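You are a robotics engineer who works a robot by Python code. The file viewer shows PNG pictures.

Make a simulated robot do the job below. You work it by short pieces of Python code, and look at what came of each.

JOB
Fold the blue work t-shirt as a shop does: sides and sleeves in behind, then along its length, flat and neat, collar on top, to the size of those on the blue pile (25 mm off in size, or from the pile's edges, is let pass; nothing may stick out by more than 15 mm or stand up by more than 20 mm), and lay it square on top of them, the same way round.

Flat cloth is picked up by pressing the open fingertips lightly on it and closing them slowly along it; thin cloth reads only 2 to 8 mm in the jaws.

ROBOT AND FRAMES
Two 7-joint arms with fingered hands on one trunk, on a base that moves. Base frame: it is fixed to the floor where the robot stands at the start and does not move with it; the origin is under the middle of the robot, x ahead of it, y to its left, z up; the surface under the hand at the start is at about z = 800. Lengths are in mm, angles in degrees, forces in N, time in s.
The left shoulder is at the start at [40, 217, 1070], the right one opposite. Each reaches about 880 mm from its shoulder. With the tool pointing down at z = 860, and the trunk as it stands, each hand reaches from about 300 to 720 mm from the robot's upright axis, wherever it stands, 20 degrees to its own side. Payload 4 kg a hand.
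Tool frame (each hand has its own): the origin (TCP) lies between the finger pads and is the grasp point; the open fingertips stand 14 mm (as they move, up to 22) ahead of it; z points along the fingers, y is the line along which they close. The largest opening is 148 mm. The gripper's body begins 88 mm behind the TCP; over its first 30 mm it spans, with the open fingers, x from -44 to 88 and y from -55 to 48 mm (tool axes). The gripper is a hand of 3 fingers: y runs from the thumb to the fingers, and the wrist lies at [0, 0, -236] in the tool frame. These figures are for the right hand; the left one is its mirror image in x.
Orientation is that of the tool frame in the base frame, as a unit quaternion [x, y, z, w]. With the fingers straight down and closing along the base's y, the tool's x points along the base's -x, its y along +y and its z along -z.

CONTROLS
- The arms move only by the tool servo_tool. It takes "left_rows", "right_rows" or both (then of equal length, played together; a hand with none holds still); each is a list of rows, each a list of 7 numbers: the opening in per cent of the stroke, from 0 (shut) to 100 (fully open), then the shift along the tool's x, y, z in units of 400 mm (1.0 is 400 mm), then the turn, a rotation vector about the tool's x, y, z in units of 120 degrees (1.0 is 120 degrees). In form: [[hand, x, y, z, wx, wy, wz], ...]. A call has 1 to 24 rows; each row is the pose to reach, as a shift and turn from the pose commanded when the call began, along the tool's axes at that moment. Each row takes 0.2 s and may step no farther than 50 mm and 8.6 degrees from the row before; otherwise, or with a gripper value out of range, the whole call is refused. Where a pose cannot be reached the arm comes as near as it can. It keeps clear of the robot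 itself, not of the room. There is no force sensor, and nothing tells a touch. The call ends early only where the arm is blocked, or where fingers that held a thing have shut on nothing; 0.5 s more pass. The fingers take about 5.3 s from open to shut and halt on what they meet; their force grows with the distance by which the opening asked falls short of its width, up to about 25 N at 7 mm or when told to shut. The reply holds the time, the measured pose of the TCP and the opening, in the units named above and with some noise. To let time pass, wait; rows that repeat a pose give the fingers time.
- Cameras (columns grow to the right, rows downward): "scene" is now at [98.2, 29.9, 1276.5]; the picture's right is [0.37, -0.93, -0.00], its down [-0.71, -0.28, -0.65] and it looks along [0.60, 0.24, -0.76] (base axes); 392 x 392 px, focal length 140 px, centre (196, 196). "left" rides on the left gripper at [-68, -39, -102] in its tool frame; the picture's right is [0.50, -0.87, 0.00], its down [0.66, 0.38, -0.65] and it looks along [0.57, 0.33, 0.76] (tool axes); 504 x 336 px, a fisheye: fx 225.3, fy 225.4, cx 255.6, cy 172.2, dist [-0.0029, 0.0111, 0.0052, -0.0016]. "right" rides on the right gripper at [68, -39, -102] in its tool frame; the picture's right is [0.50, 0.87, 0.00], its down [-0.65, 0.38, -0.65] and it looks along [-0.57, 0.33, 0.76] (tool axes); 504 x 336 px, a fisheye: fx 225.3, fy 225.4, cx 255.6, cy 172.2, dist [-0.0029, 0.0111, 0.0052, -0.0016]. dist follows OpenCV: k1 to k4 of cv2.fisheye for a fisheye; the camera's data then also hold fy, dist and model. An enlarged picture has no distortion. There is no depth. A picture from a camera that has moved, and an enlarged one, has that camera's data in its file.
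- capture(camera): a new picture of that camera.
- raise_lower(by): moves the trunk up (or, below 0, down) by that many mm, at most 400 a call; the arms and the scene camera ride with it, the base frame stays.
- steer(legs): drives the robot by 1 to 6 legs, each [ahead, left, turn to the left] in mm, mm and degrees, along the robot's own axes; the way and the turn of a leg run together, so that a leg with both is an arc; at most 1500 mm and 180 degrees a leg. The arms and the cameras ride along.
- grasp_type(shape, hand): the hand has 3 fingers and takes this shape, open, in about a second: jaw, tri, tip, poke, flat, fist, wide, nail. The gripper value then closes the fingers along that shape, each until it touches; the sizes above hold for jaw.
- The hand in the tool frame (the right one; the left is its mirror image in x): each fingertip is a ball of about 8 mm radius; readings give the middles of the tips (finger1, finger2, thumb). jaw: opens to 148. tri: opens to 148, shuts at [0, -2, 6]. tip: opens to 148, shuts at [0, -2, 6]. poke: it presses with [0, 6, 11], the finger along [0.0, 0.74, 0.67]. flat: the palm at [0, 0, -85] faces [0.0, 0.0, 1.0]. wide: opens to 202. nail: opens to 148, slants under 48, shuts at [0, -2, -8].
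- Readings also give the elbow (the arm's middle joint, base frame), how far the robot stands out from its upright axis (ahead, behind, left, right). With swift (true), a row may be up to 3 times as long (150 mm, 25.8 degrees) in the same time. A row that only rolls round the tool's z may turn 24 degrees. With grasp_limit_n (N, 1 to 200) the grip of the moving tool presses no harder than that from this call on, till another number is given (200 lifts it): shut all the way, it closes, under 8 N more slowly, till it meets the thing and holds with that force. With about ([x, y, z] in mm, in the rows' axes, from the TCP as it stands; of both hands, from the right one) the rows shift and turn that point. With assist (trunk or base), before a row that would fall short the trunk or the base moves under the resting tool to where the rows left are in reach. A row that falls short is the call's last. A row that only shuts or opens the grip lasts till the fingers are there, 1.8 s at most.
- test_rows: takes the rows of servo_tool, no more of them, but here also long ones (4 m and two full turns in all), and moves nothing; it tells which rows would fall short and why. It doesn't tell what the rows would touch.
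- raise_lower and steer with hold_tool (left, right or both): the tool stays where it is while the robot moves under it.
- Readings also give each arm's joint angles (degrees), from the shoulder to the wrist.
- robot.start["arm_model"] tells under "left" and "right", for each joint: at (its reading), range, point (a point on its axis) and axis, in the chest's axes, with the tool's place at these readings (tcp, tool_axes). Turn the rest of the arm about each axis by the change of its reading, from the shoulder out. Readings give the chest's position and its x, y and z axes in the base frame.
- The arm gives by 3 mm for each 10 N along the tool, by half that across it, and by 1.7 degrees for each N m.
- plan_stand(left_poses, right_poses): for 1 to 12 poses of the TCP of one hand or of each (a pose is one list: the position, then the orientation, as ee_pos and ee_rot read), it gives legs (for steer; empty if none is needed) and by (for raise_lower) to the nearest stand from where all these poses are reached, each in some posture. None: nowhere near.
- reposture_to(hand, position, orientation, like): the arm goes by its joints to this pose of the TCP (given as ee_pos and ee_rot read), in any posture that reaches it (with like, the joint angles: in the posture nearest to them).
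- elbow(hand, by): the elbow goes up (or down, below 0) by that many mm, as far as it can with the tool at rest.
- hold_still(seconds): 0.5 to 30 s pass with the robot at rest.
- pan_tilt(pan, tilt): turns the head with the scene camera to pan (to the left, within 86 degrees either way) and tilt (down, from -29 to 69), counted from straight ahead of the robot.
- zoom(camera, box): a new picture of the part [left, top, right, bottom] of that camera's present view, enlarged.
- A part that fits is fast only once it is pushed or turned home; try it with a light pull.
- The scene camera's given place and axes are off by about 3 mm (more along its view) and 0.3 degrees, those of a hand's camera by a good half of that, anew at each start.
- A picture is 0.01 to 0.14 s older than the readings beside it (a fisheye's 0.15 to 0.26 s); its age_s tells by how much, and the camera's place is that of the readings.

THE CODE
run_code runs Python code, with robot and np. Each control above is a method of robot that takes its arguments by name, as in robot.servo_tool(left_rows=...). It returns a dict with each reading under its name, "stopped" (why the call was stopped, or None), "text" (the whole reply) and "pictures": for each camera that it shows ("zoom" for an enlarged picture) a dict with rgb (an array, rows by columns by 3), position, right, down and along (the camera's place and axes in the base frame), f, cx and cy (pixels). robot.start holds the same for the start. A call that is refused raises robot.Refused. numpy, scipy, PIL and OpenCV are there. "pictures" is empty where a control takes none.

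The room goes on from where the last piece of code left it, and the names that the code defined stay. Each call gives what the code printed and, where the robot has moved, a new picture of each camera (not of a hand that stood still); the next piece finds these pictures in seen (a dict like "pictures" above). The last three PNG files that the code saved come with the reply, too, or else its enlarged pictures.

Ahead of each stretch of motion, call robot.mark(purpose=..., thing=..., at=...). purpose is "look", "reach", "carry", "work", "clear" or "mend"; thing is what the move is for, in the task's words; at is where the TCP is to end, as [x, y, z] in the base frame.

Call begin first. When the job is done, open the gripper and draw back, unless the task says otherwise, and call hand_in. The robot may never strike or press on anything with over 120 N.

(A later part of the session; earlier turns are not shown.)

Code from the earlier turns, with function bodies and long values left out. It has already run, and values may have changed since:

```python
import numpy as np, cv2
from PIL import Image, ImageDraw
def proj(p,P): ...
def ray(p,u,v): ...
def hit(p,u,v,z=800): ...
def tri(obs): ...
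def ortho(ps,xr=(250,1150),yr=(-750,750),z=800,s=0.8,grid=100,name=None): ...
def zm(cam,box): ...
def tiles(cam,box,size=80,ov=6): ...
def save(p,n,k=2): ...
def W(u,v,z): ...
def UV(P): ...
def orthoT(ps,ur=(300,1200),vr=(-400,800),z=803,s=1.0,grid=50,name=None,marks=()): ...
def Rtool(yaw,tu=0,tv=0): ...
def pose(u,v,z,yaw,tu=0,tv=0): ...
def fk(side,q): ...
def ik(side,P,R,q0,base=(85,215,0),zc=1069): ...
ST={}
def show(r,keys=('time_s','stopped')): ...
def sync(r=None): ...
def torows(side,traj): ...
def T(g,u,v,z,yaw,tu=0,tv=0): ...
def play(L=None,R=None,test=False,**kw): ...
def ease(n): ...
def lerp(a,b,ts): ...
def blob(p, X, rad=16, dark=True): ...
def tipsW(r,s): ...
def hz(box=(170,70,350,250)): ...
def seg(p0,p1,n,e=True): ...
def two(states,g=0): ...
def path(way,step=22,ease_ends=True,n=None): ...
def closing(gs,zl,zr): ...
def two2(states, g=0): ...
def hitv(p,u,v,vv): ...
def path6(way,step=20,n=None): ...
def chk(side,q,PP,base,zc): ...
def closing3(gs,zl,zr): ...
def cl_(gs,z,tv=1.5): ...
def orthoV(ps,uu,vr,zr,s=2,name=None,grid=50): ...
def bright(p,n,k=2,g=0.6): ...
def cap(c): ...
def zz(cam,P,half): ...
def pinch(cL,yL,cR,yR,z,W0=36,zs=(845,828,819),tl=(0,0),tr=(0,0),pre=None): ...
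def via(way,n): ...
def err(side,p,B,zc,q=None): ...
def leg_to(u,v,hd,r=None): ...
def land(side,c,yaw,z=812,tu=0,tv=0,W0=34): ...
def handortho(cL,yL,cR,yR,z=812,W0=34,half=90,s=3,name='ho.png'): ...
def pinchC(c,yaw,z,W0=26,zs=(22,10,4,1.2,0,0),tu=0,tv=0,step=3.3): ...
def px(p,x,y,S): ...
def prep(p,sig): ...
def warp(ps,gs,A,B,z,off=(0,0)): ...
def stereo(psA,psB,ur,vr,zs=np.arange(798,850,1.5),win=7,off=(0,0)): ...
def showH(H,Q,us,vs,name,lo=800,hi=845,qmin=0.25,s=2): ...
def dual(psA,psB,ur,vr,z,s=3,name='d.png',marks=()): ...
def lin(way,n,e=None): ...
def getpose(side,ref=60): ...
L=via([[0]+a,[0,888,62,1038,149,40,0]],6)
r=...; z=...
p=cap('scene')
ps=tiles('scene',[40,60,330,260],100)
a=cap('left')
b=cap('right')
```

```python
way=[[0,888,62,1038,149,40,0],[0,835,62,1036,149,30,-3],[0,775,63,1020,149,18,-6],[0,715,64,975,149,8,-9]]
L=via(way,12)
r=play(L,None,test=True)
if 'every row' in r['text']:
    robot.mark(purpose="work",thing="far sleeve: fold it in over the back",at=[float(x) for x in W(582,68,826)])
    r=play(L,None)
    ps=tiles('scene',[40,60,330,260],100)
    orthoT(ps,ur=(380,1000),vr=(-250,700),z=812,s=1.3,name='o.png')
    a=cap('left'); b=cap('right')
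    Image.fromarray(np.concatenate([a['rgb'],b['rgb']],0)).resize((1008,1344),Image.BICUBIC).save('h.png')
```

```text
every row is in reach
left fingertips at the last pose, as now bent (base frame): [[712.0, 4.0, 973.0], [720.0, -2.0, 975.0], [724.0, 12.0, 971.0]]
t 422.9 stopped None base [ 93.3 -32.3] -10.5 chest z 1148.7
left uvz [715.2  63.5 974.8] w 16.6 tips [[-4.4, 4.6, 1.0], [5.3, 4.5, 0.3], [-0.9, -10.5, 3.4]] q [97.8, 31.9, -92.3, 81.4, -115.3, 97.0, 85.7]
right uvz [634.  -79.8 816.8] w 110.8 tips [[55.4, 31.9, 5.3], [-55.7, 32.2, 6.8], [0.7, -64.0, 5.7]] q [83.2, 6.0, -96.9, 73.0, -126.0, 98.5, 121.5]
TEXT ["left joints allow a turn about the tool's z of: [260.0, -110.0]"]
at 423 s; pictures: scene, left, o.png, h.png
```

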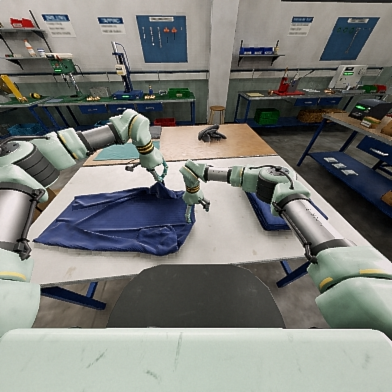

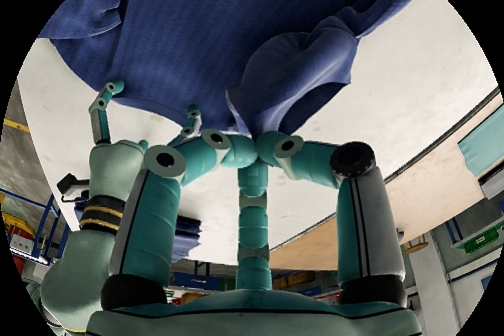

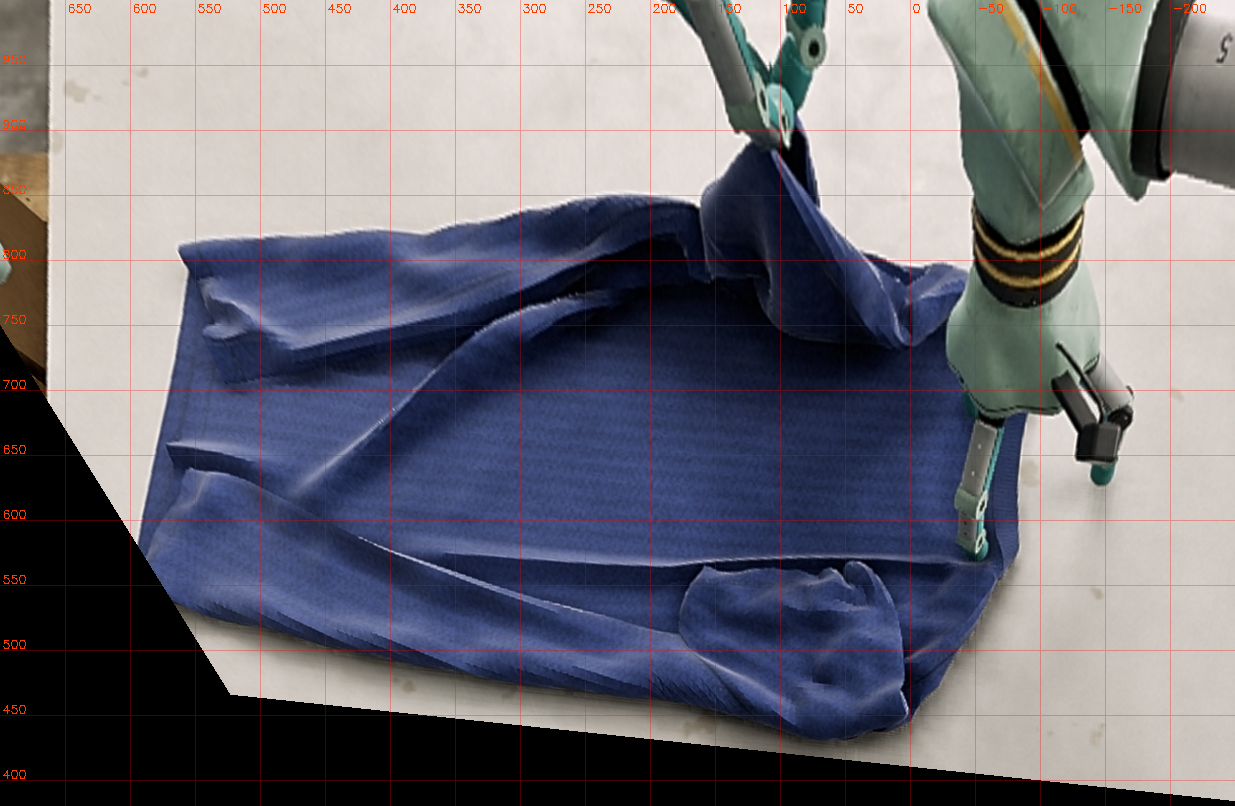

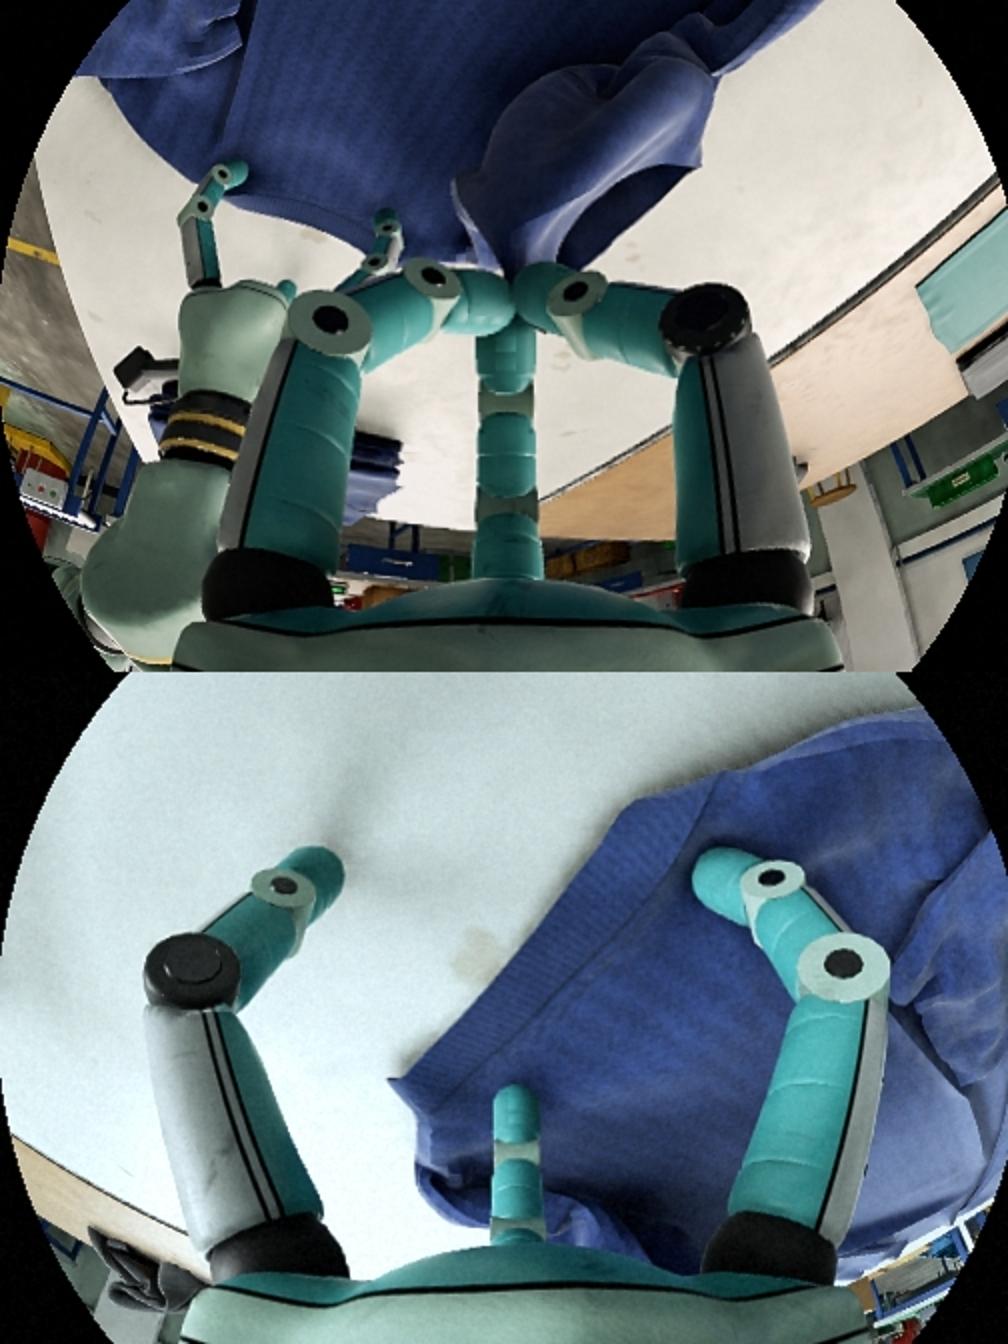

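```python
pr=tiles('right',[170,150,420,336],110)
orthoT(pr,ur=(650,850),vr=(-130,120),z=808,s=4,grid=25,name='o2.png')
q=zm('scene',[130,165,200,235]); save(q,'z.png',2)
q2=zm('left',[200,0,420,160]); save(q2,'z2.png',2)
```

```text
at 423 s; pictures: o2.png, z.png, z2.png
```

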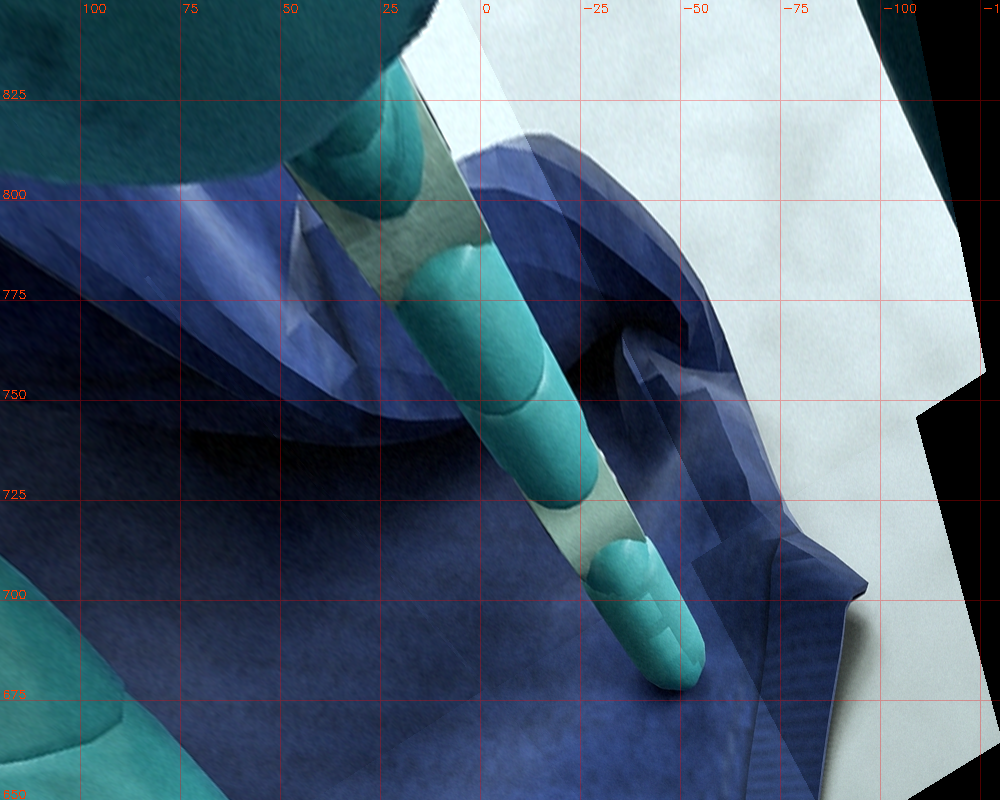

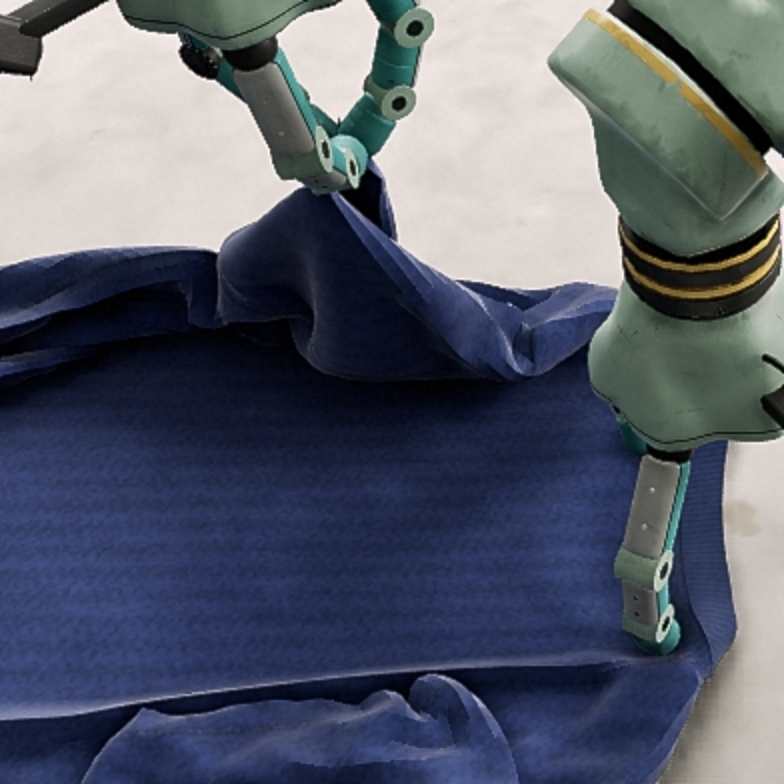

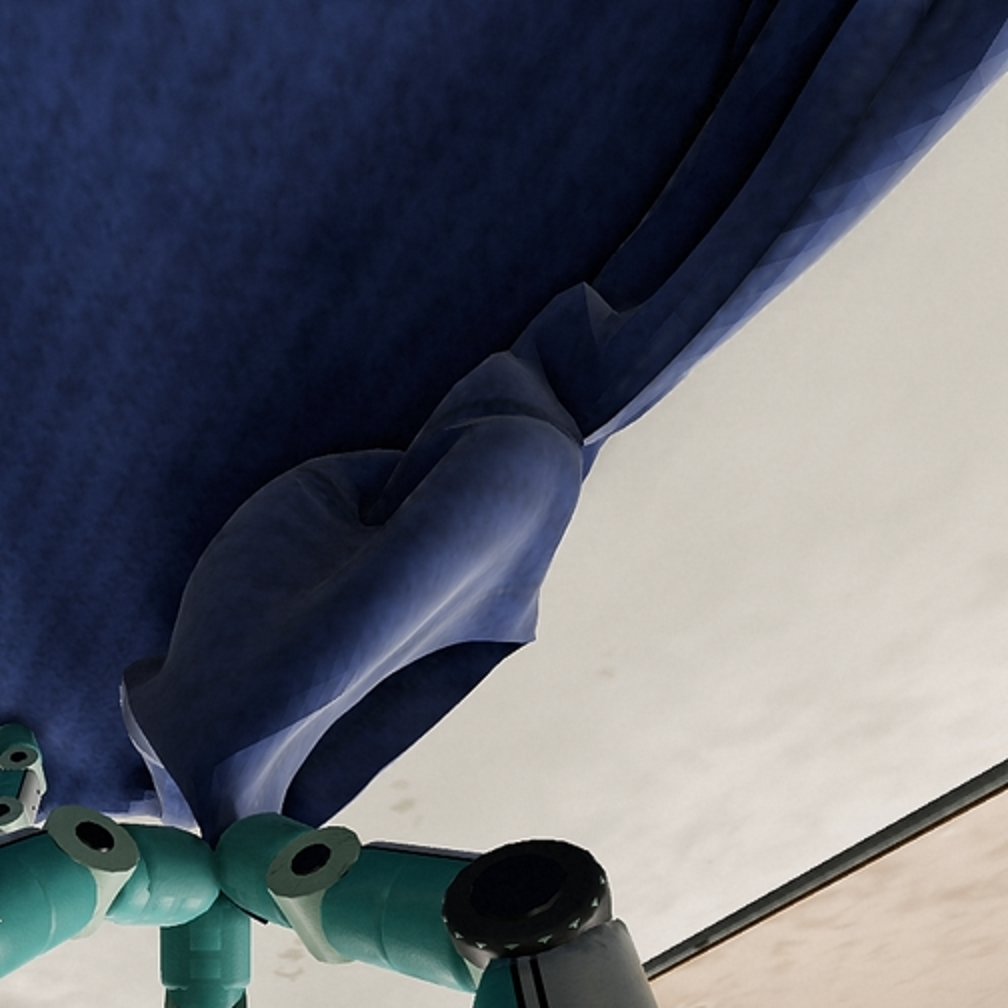

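```python
way=[[0,715,64,975,149,8,-9],[0,665,62,958,149,4,-11],[0,612,60,922,149,0,-13]]
L=via(way,8)
r=play(L,None,test=True)
if 'every row' in r['text']:
    r=play(L,None)
    ps=tiles('scene',[30,150,230,260],100)
    orthoT(ps,ur=(380,1000),vr=(-250,700),z=812,s=1.3,name='o.png')
    a=cap('left'); b=cap('right')
    Image.fromarray(np.concatenate([a['rgb'],b['rgb']],0)).resize((1008,1344),Image.BICUBIC).save('h.png')
```

```text
every row is in reach
left fingertips at the last pose, as now bent (base frame): [[609.0, 8.0, 921.0], [617.0, 3.0, 922.0], [621.0, 16.0, 917.0]]
t 425.5 stopped None base [ 93.3 -32.3] -10.5 chest z 1148.6
left uvz [612.1  59.7 921.7] w 16.6 tips [[-4.4, 4.6, 1.0], [5.3, 4.5, 0.3], [-0.9, -10.5, 3.4]] q [90.0, 40.3, -88.9, 102.3, -113.6, 94.3, 98.3]
right uvz [633.8 -79.7 816.8] w 110.8 tips [[55.4, 31.9, 5.3], [-55.7, 32.2, 6.8], [0.7, -64.0, 5.7]] q [83.2, 6.0, -96.9, 72.9, -126.0, 98.5, 121.4]
TEXT ["left joints allow a turn about the tool's z of: [270.0, -100.0]"]
at 426 s; pictures: scene, left, o.png, h.png
```

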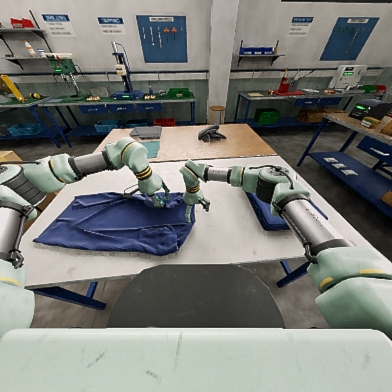

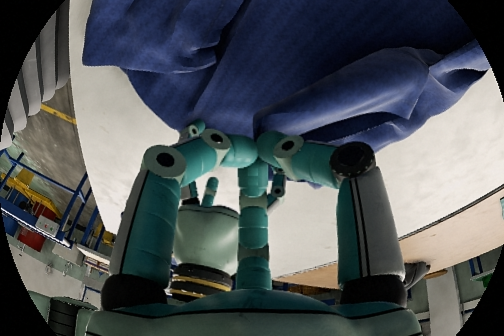

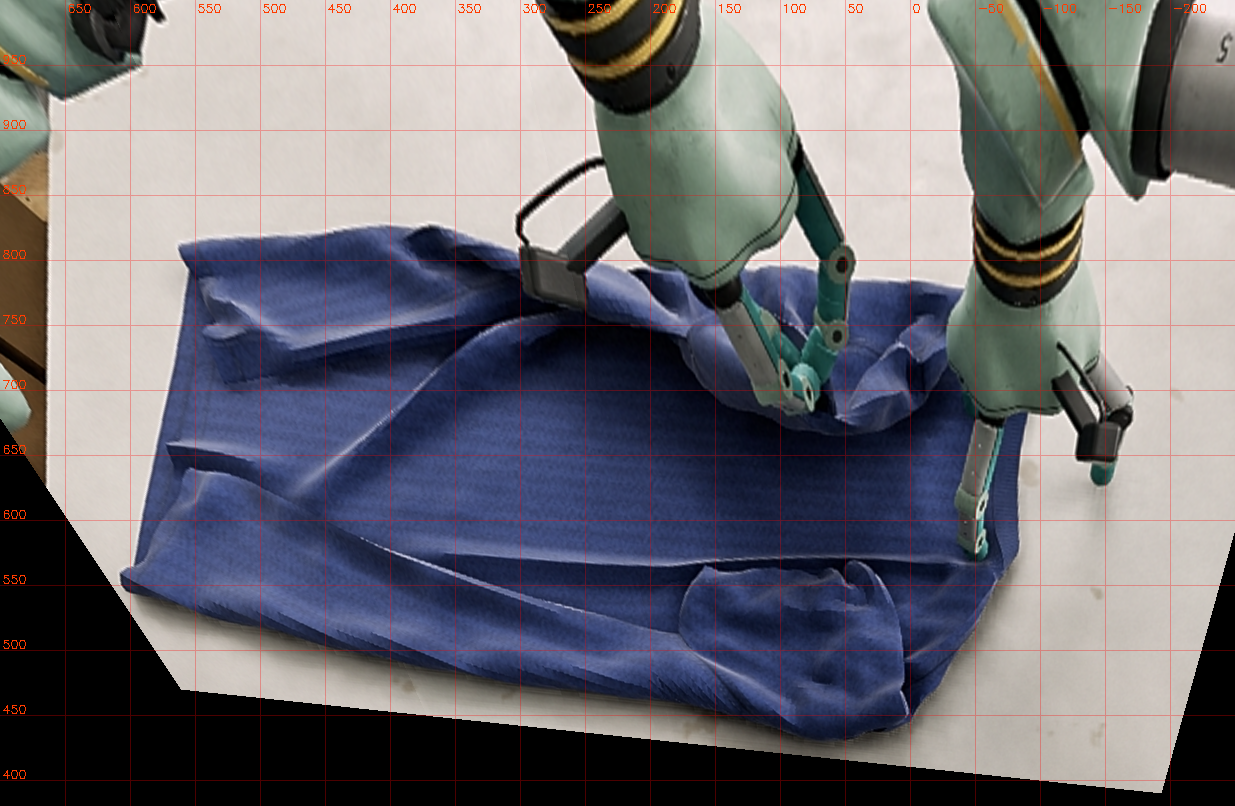

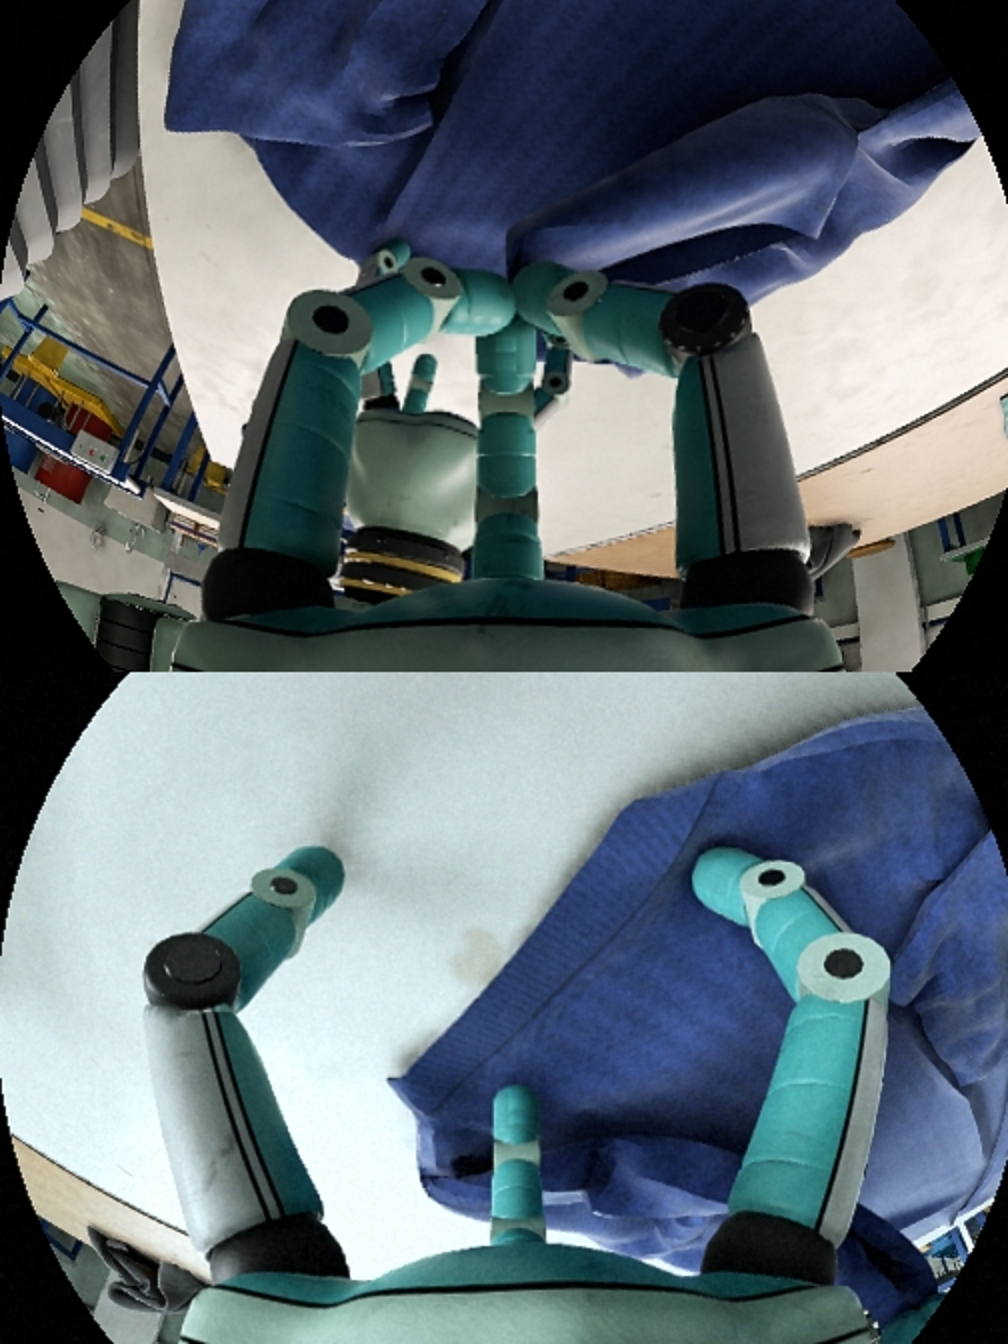

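```python
def gam(p,n,g=0.7,k=1):
    im=p['rgb'] if isinstance(p,dict) else p
    im=np.clip(255*(im/255.)**g,0,255).astype(np.uint8)
    I=Image.fromarray(im); 
    if k!=1: I=I.resize((int(I.width*k),int(I.height*k)),Image.BICUBIC)
    I.save(n)
q=zm('scene',[90,170,200,240]); gam(q,'z.png',0.7,2.5)
q2=zm('left',[240,20,500,190]); gam(q2,'z2.png',0.7,2)
q3=zm('right',[190,190,470,336]); gam(q3,'z3.png',0.7,2)
```

```text
at 426 s; pictures: z.png, z2.png, z3.png
```

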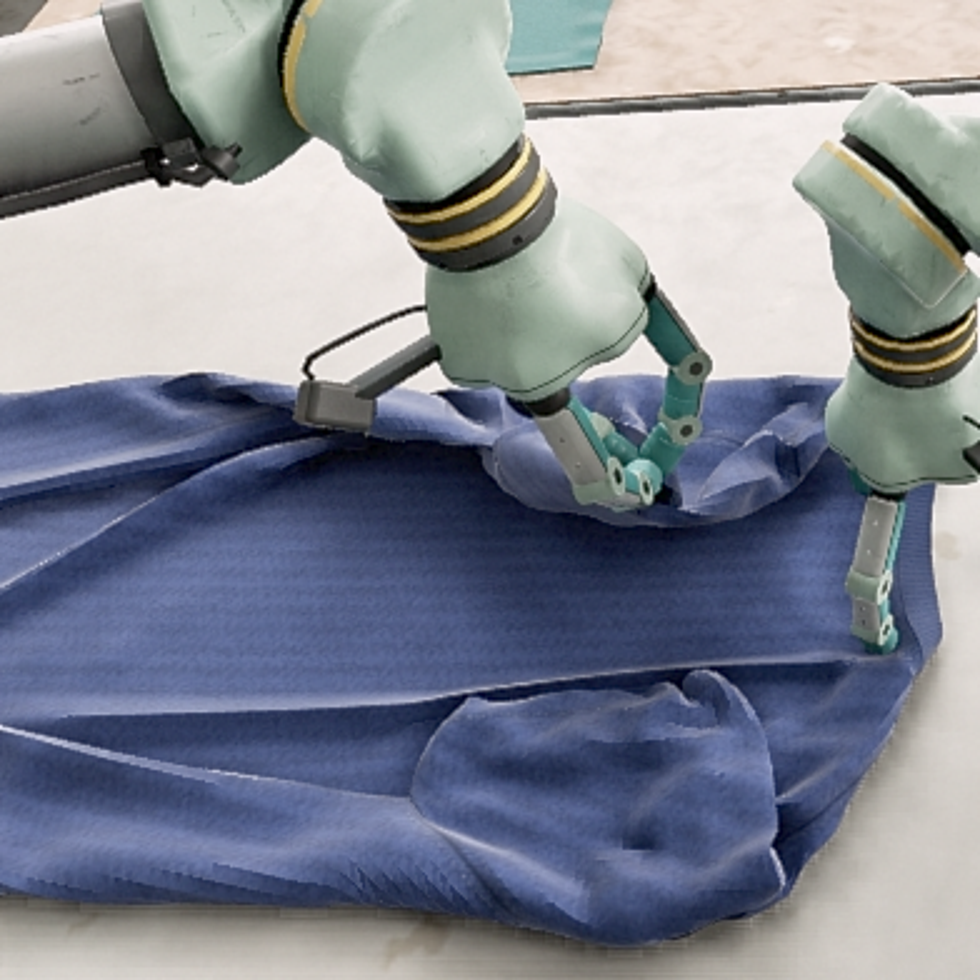

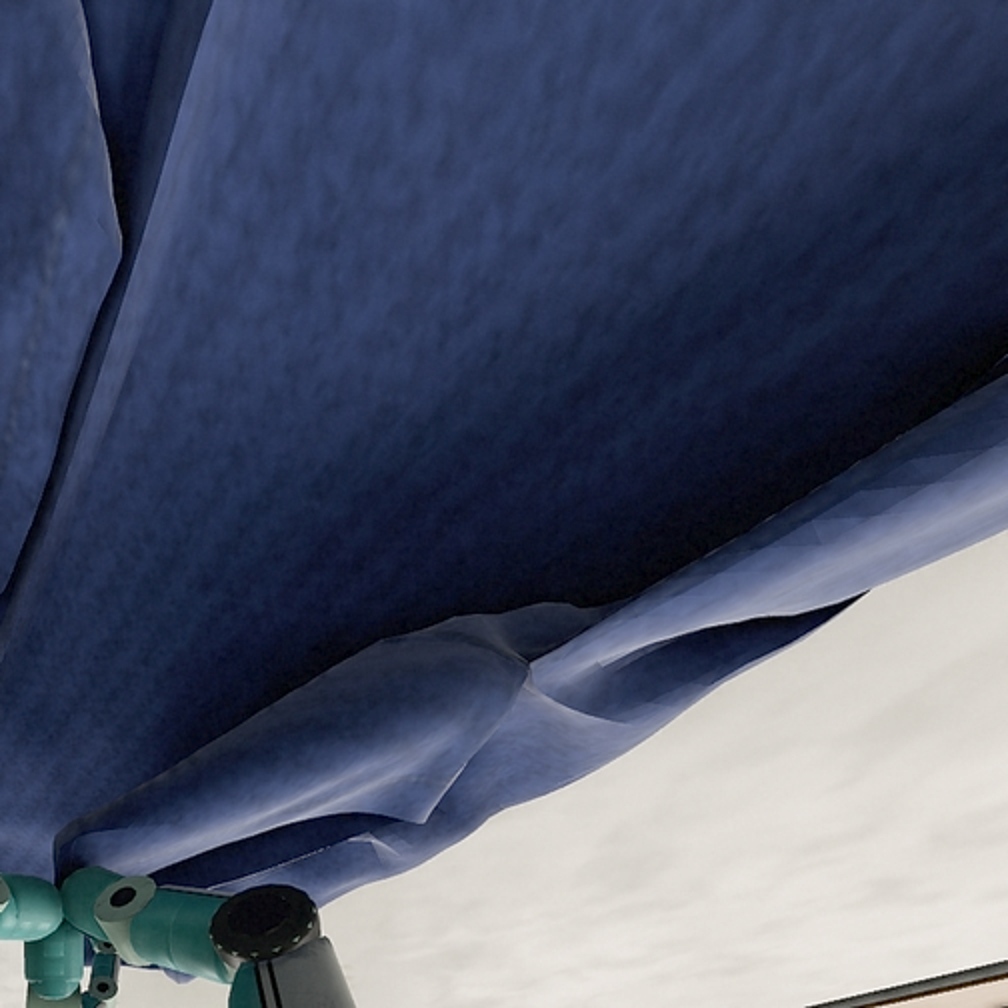

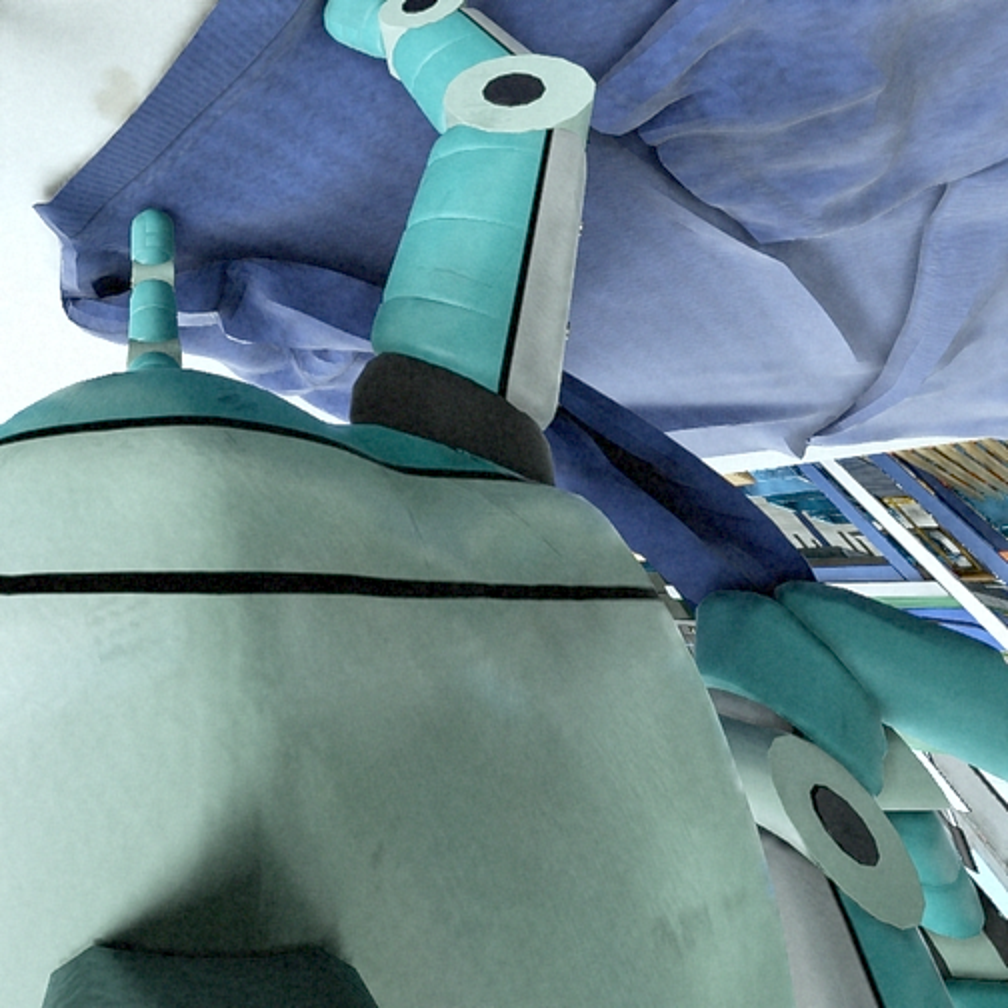

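```python
way=[[0,612,60,922,149,0,-13],[0,580,61,890,149,0,-13],[0,560,62,848,149,0,-13]]
L=via(way,7)
r=play(L,None,test=True)
if 'every row' in r['text']:
    r=play(L,None)
    ps=tiles('scene',[30,150,230,260],100)
    orthoT(ps,ur=(380,1000),vr=(-250,700),z=812,s=1.3,name='o.png')
    q=zm('scene',[90,170,200,260]); gam(q,'z.png',0.7,2.5)
    a=cap('left'); b=cap('right')
    Image.fromarray(np.concatenate([a['rgb'],b['rgb']],0)).resize((1008,1344),Image.BICUBIC).save('h.png')
```

```text
every row is in reach
left fingertips at the last pose, as now bent (base frame): [[557.0, 15.0, 847.0], [565.0, 9.0, 848.0], [569.0, 22.0, 843.0]]
t 427.8 stopped None base [ 93.3 -32.3] -10.5 chest z 1148.6
left uvz [560.1  61.6 847.9] w 16.6 tips [[-4.4, 4.6, 1.0], [5.3, 4.5, 0.3], [-0.9, -10.5, 3.4]] q [80.6, 43.4, -90.4, 113.4, -121.8, 87.7, 109.2]
right uvz [633.8 -79.7 816.7] w 110.8 tips [[55.4, 31.9, 5.3], [-55.7, 32.2, 6.8], [0.7, -64.0, 5.7]] q [83.2, 6.0, -96.9, 72.9, -126.0, 98.5, 121.4]
TEXT ["left joints allow a turn about the tool's z of: [290.0, -90.0]"]
at 428 s; pictures: scene, left, o.png, z.png, h.png
```

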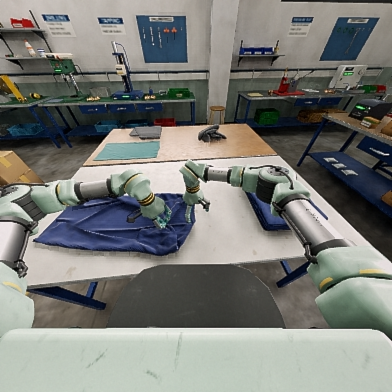

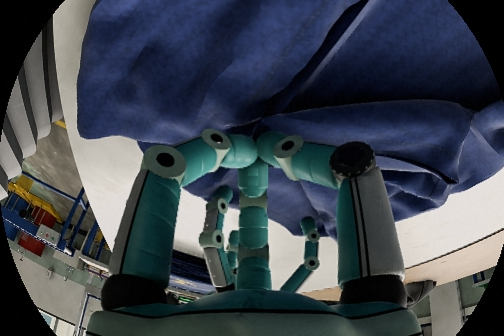

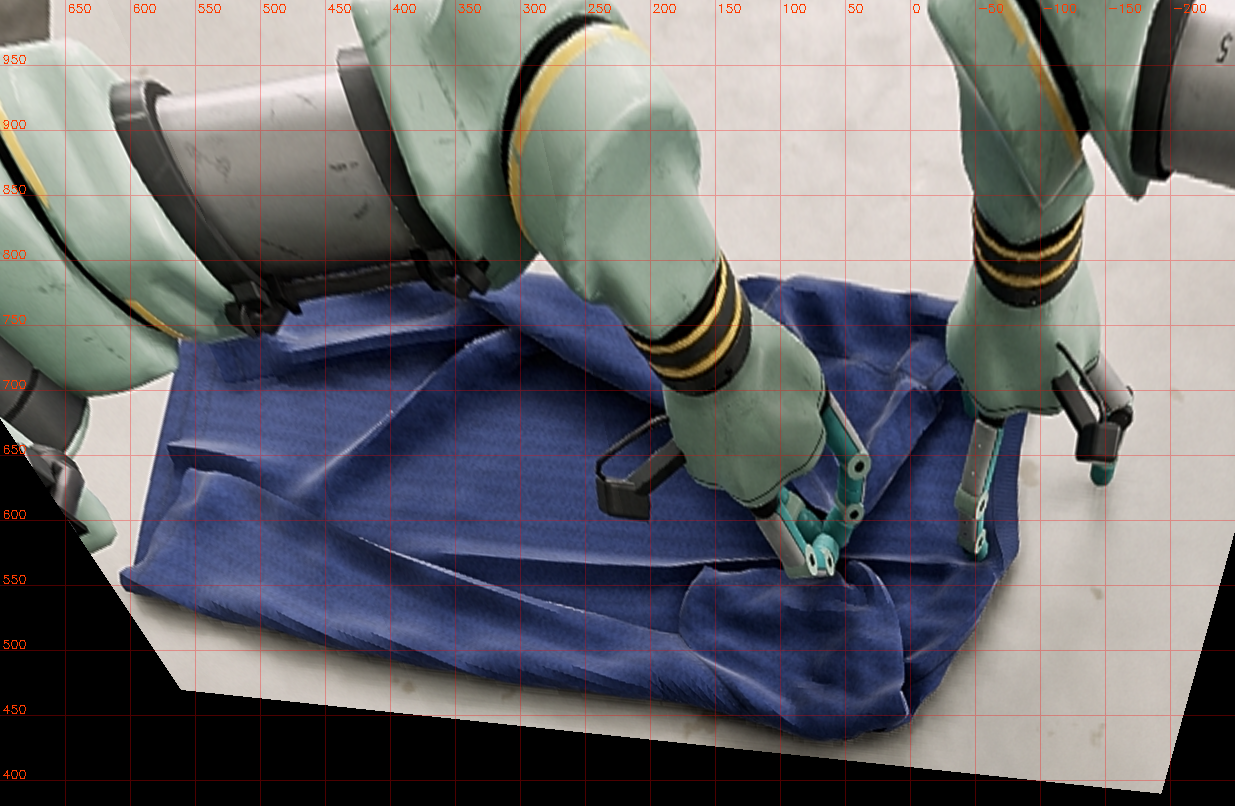

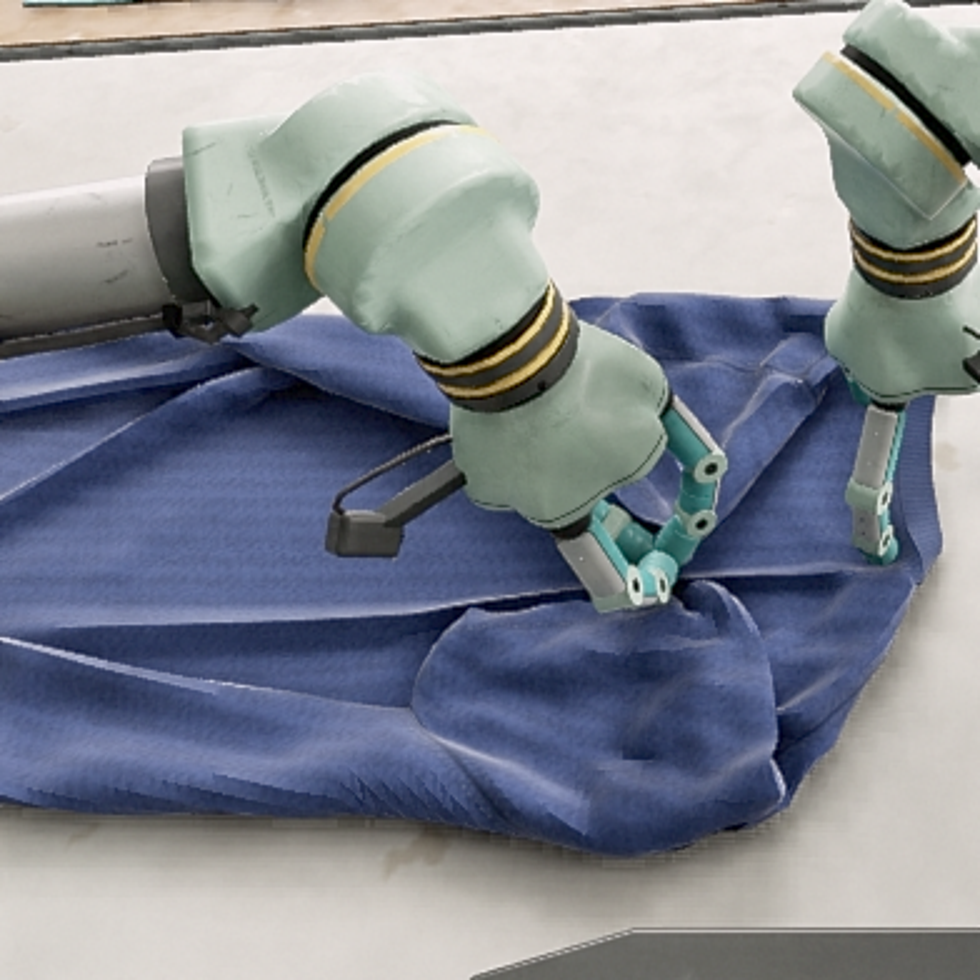

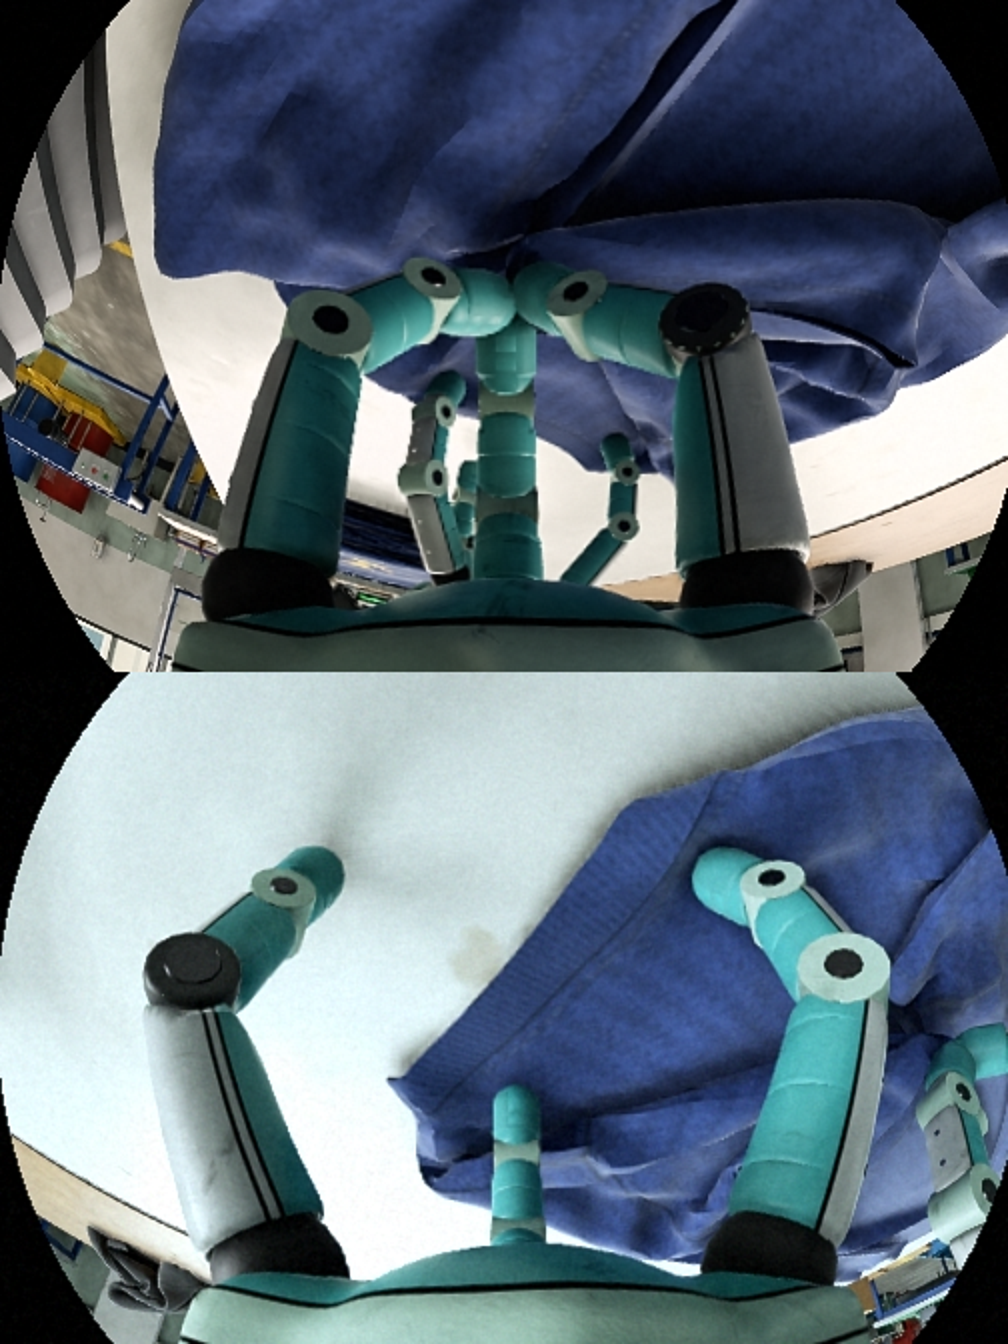

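```python
L=lin([[0,560,62,848,149,0,-13],[0,568,63,826,149,0,-13]],3)
L+=[T(g,568,63,826,149,0,-13) for g in (4,8,12,16,20,24,28)]
r=play(L,None)
robot.mark(purpose="clear",thing="far sleeve: let go, lift toward the near sleeve",at=[float(x) for x in W(520,90,930)])
L=via([[28,568,63,826,149,0,-13],[28,566,66,860,149,0,-13],[26,540,85,915,149,0,-12],[24,515,95,930,149,0,-10]],8)
r=play(L,None,test=True)
if 'every row' in r['text']:
    r=play(L,None)
    ps=tiles('scene',[30,150,230,260],100)
    orthoT(ps,ur=(380,1000),vr=(-250,700),z=812,s=1.3,name='o.png')
    a=cap('left'); b=cap('right')
    Image.fromarray(np.concatenate([a['rgb'],b['rgb']],0)).resize((1008,1344),Image.BICUBIC).save('h.png')
```

```text
t 431.2 stopped None base [ 93.3 -32.3] -10.5 chest z 1148.7
left uvz [567.9  62.7 825.7] w 38.5 tips [[-16.8, 10.5, 2.8], [17.6, 9.7, 3.3], [-0.5, -25.0, 3.6]] q [78.3, 42.8, -91.0, 110.6, -122.8, 85.5, 107.9]
right uvz [633.8 -79.7 816.8] w 110.8 tips [[55.4, 31.9, 5.3], [-55.7, 32.2, 6.8], [0.7, -64.0, 5.7]] q [83.2, 6.0, -96.9, 72.8, -126.0, 98.5, 121.4]
TEXT ["left joints allow a turn about the tool's z of: [290.0, -100.0]"]
every row is in reach
left fingertips at the last pose, as now bent (base frame): [[512.0, 52.0, 930.0], [526.0, 43.0, 932.0], [532.0, 66.0, 925.0]]
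t 433.6 stopped None base [ 93.3 -32.3] -10.5 chest z 1148.7
left uvz [515.   95.1 930.1] w 35.9 tips [[-22.6, 12.2, 5.9], [22.1, 13.8, 5.6], [0.5, -26.3, 5.8]] q [90.4, 49.3, -87.2, 125.5, -117.6, 99.1, 111.1]
right uvz [633.9 -79.8 816.7] w 110.8 tips [[55.4, 31.9, 5.3], [-55.7, 32.2, 6.8], [0.7, -64.0, 5.7]] q [83.2, 6.0, -96.9, 72.8, -125.9, 98.5, 121.3]
TEXT ["left joints allow a turn about the tool's z of: [290.0, -100.0]"]
at 434 s; pictures: scene, left, o.png, h.png
```

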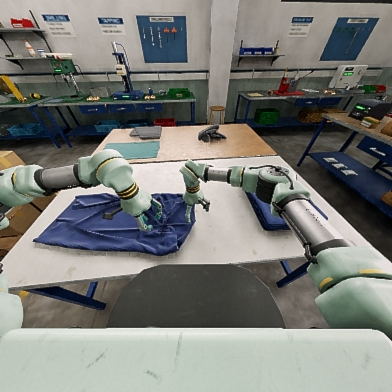

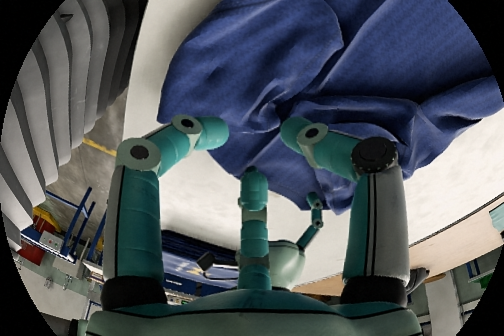

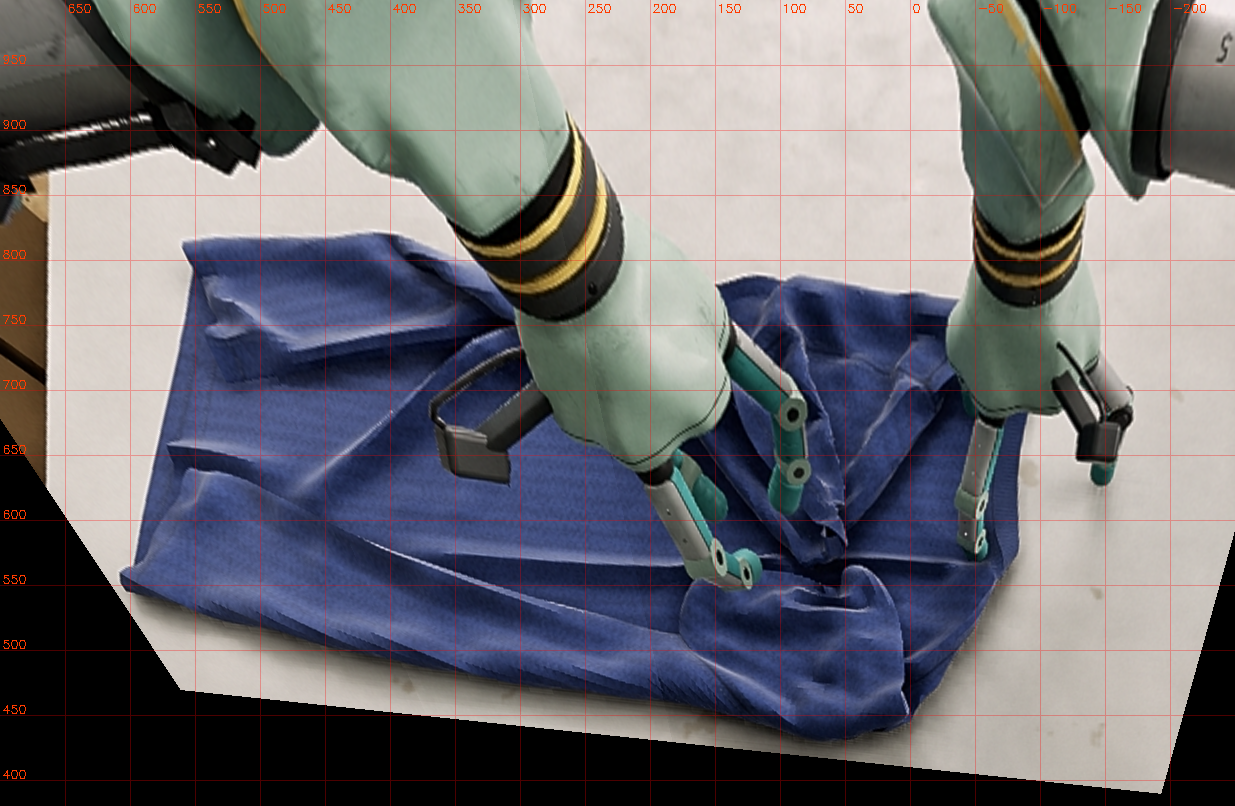

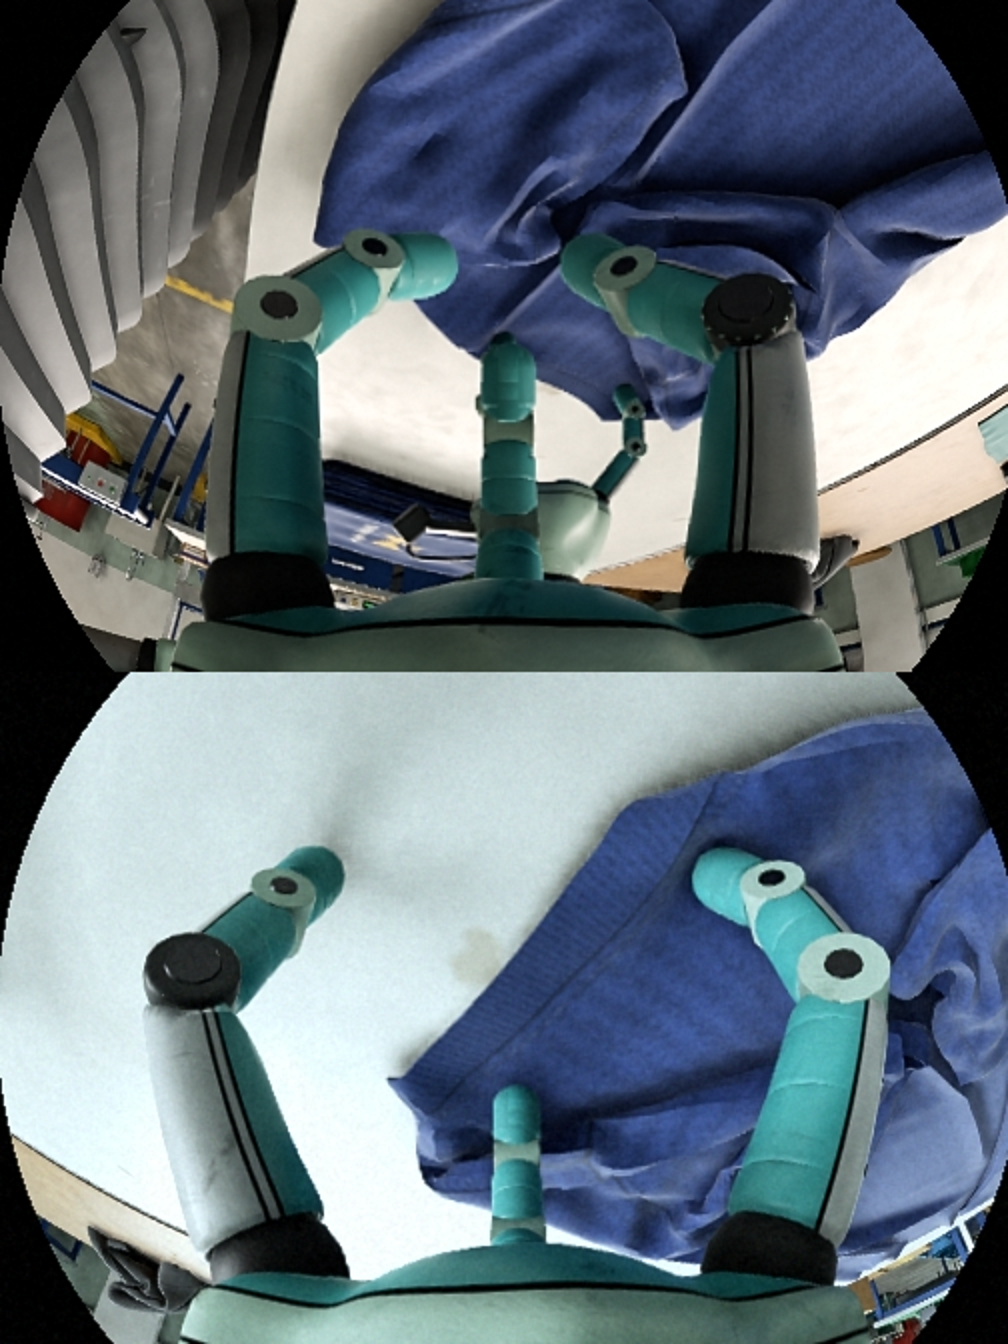

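```python
pl=tiles('left',[130,0,504,220],130)
raw=orthoT(pl,ur=(400,830),vr=(-110,330),z=820,s=2.5,grid=25,name='o2.png')
im=np.array(Image.open('o2.png')); gam(im,'o2.png',0.7)
ps=tiles('scene',[100,190,200,260],60)
dual(pl,ps,(410,620),(-40,200),822,s=3,name='d.png')
```

```text
at 434 s; pictures: o2.png, d.png
```

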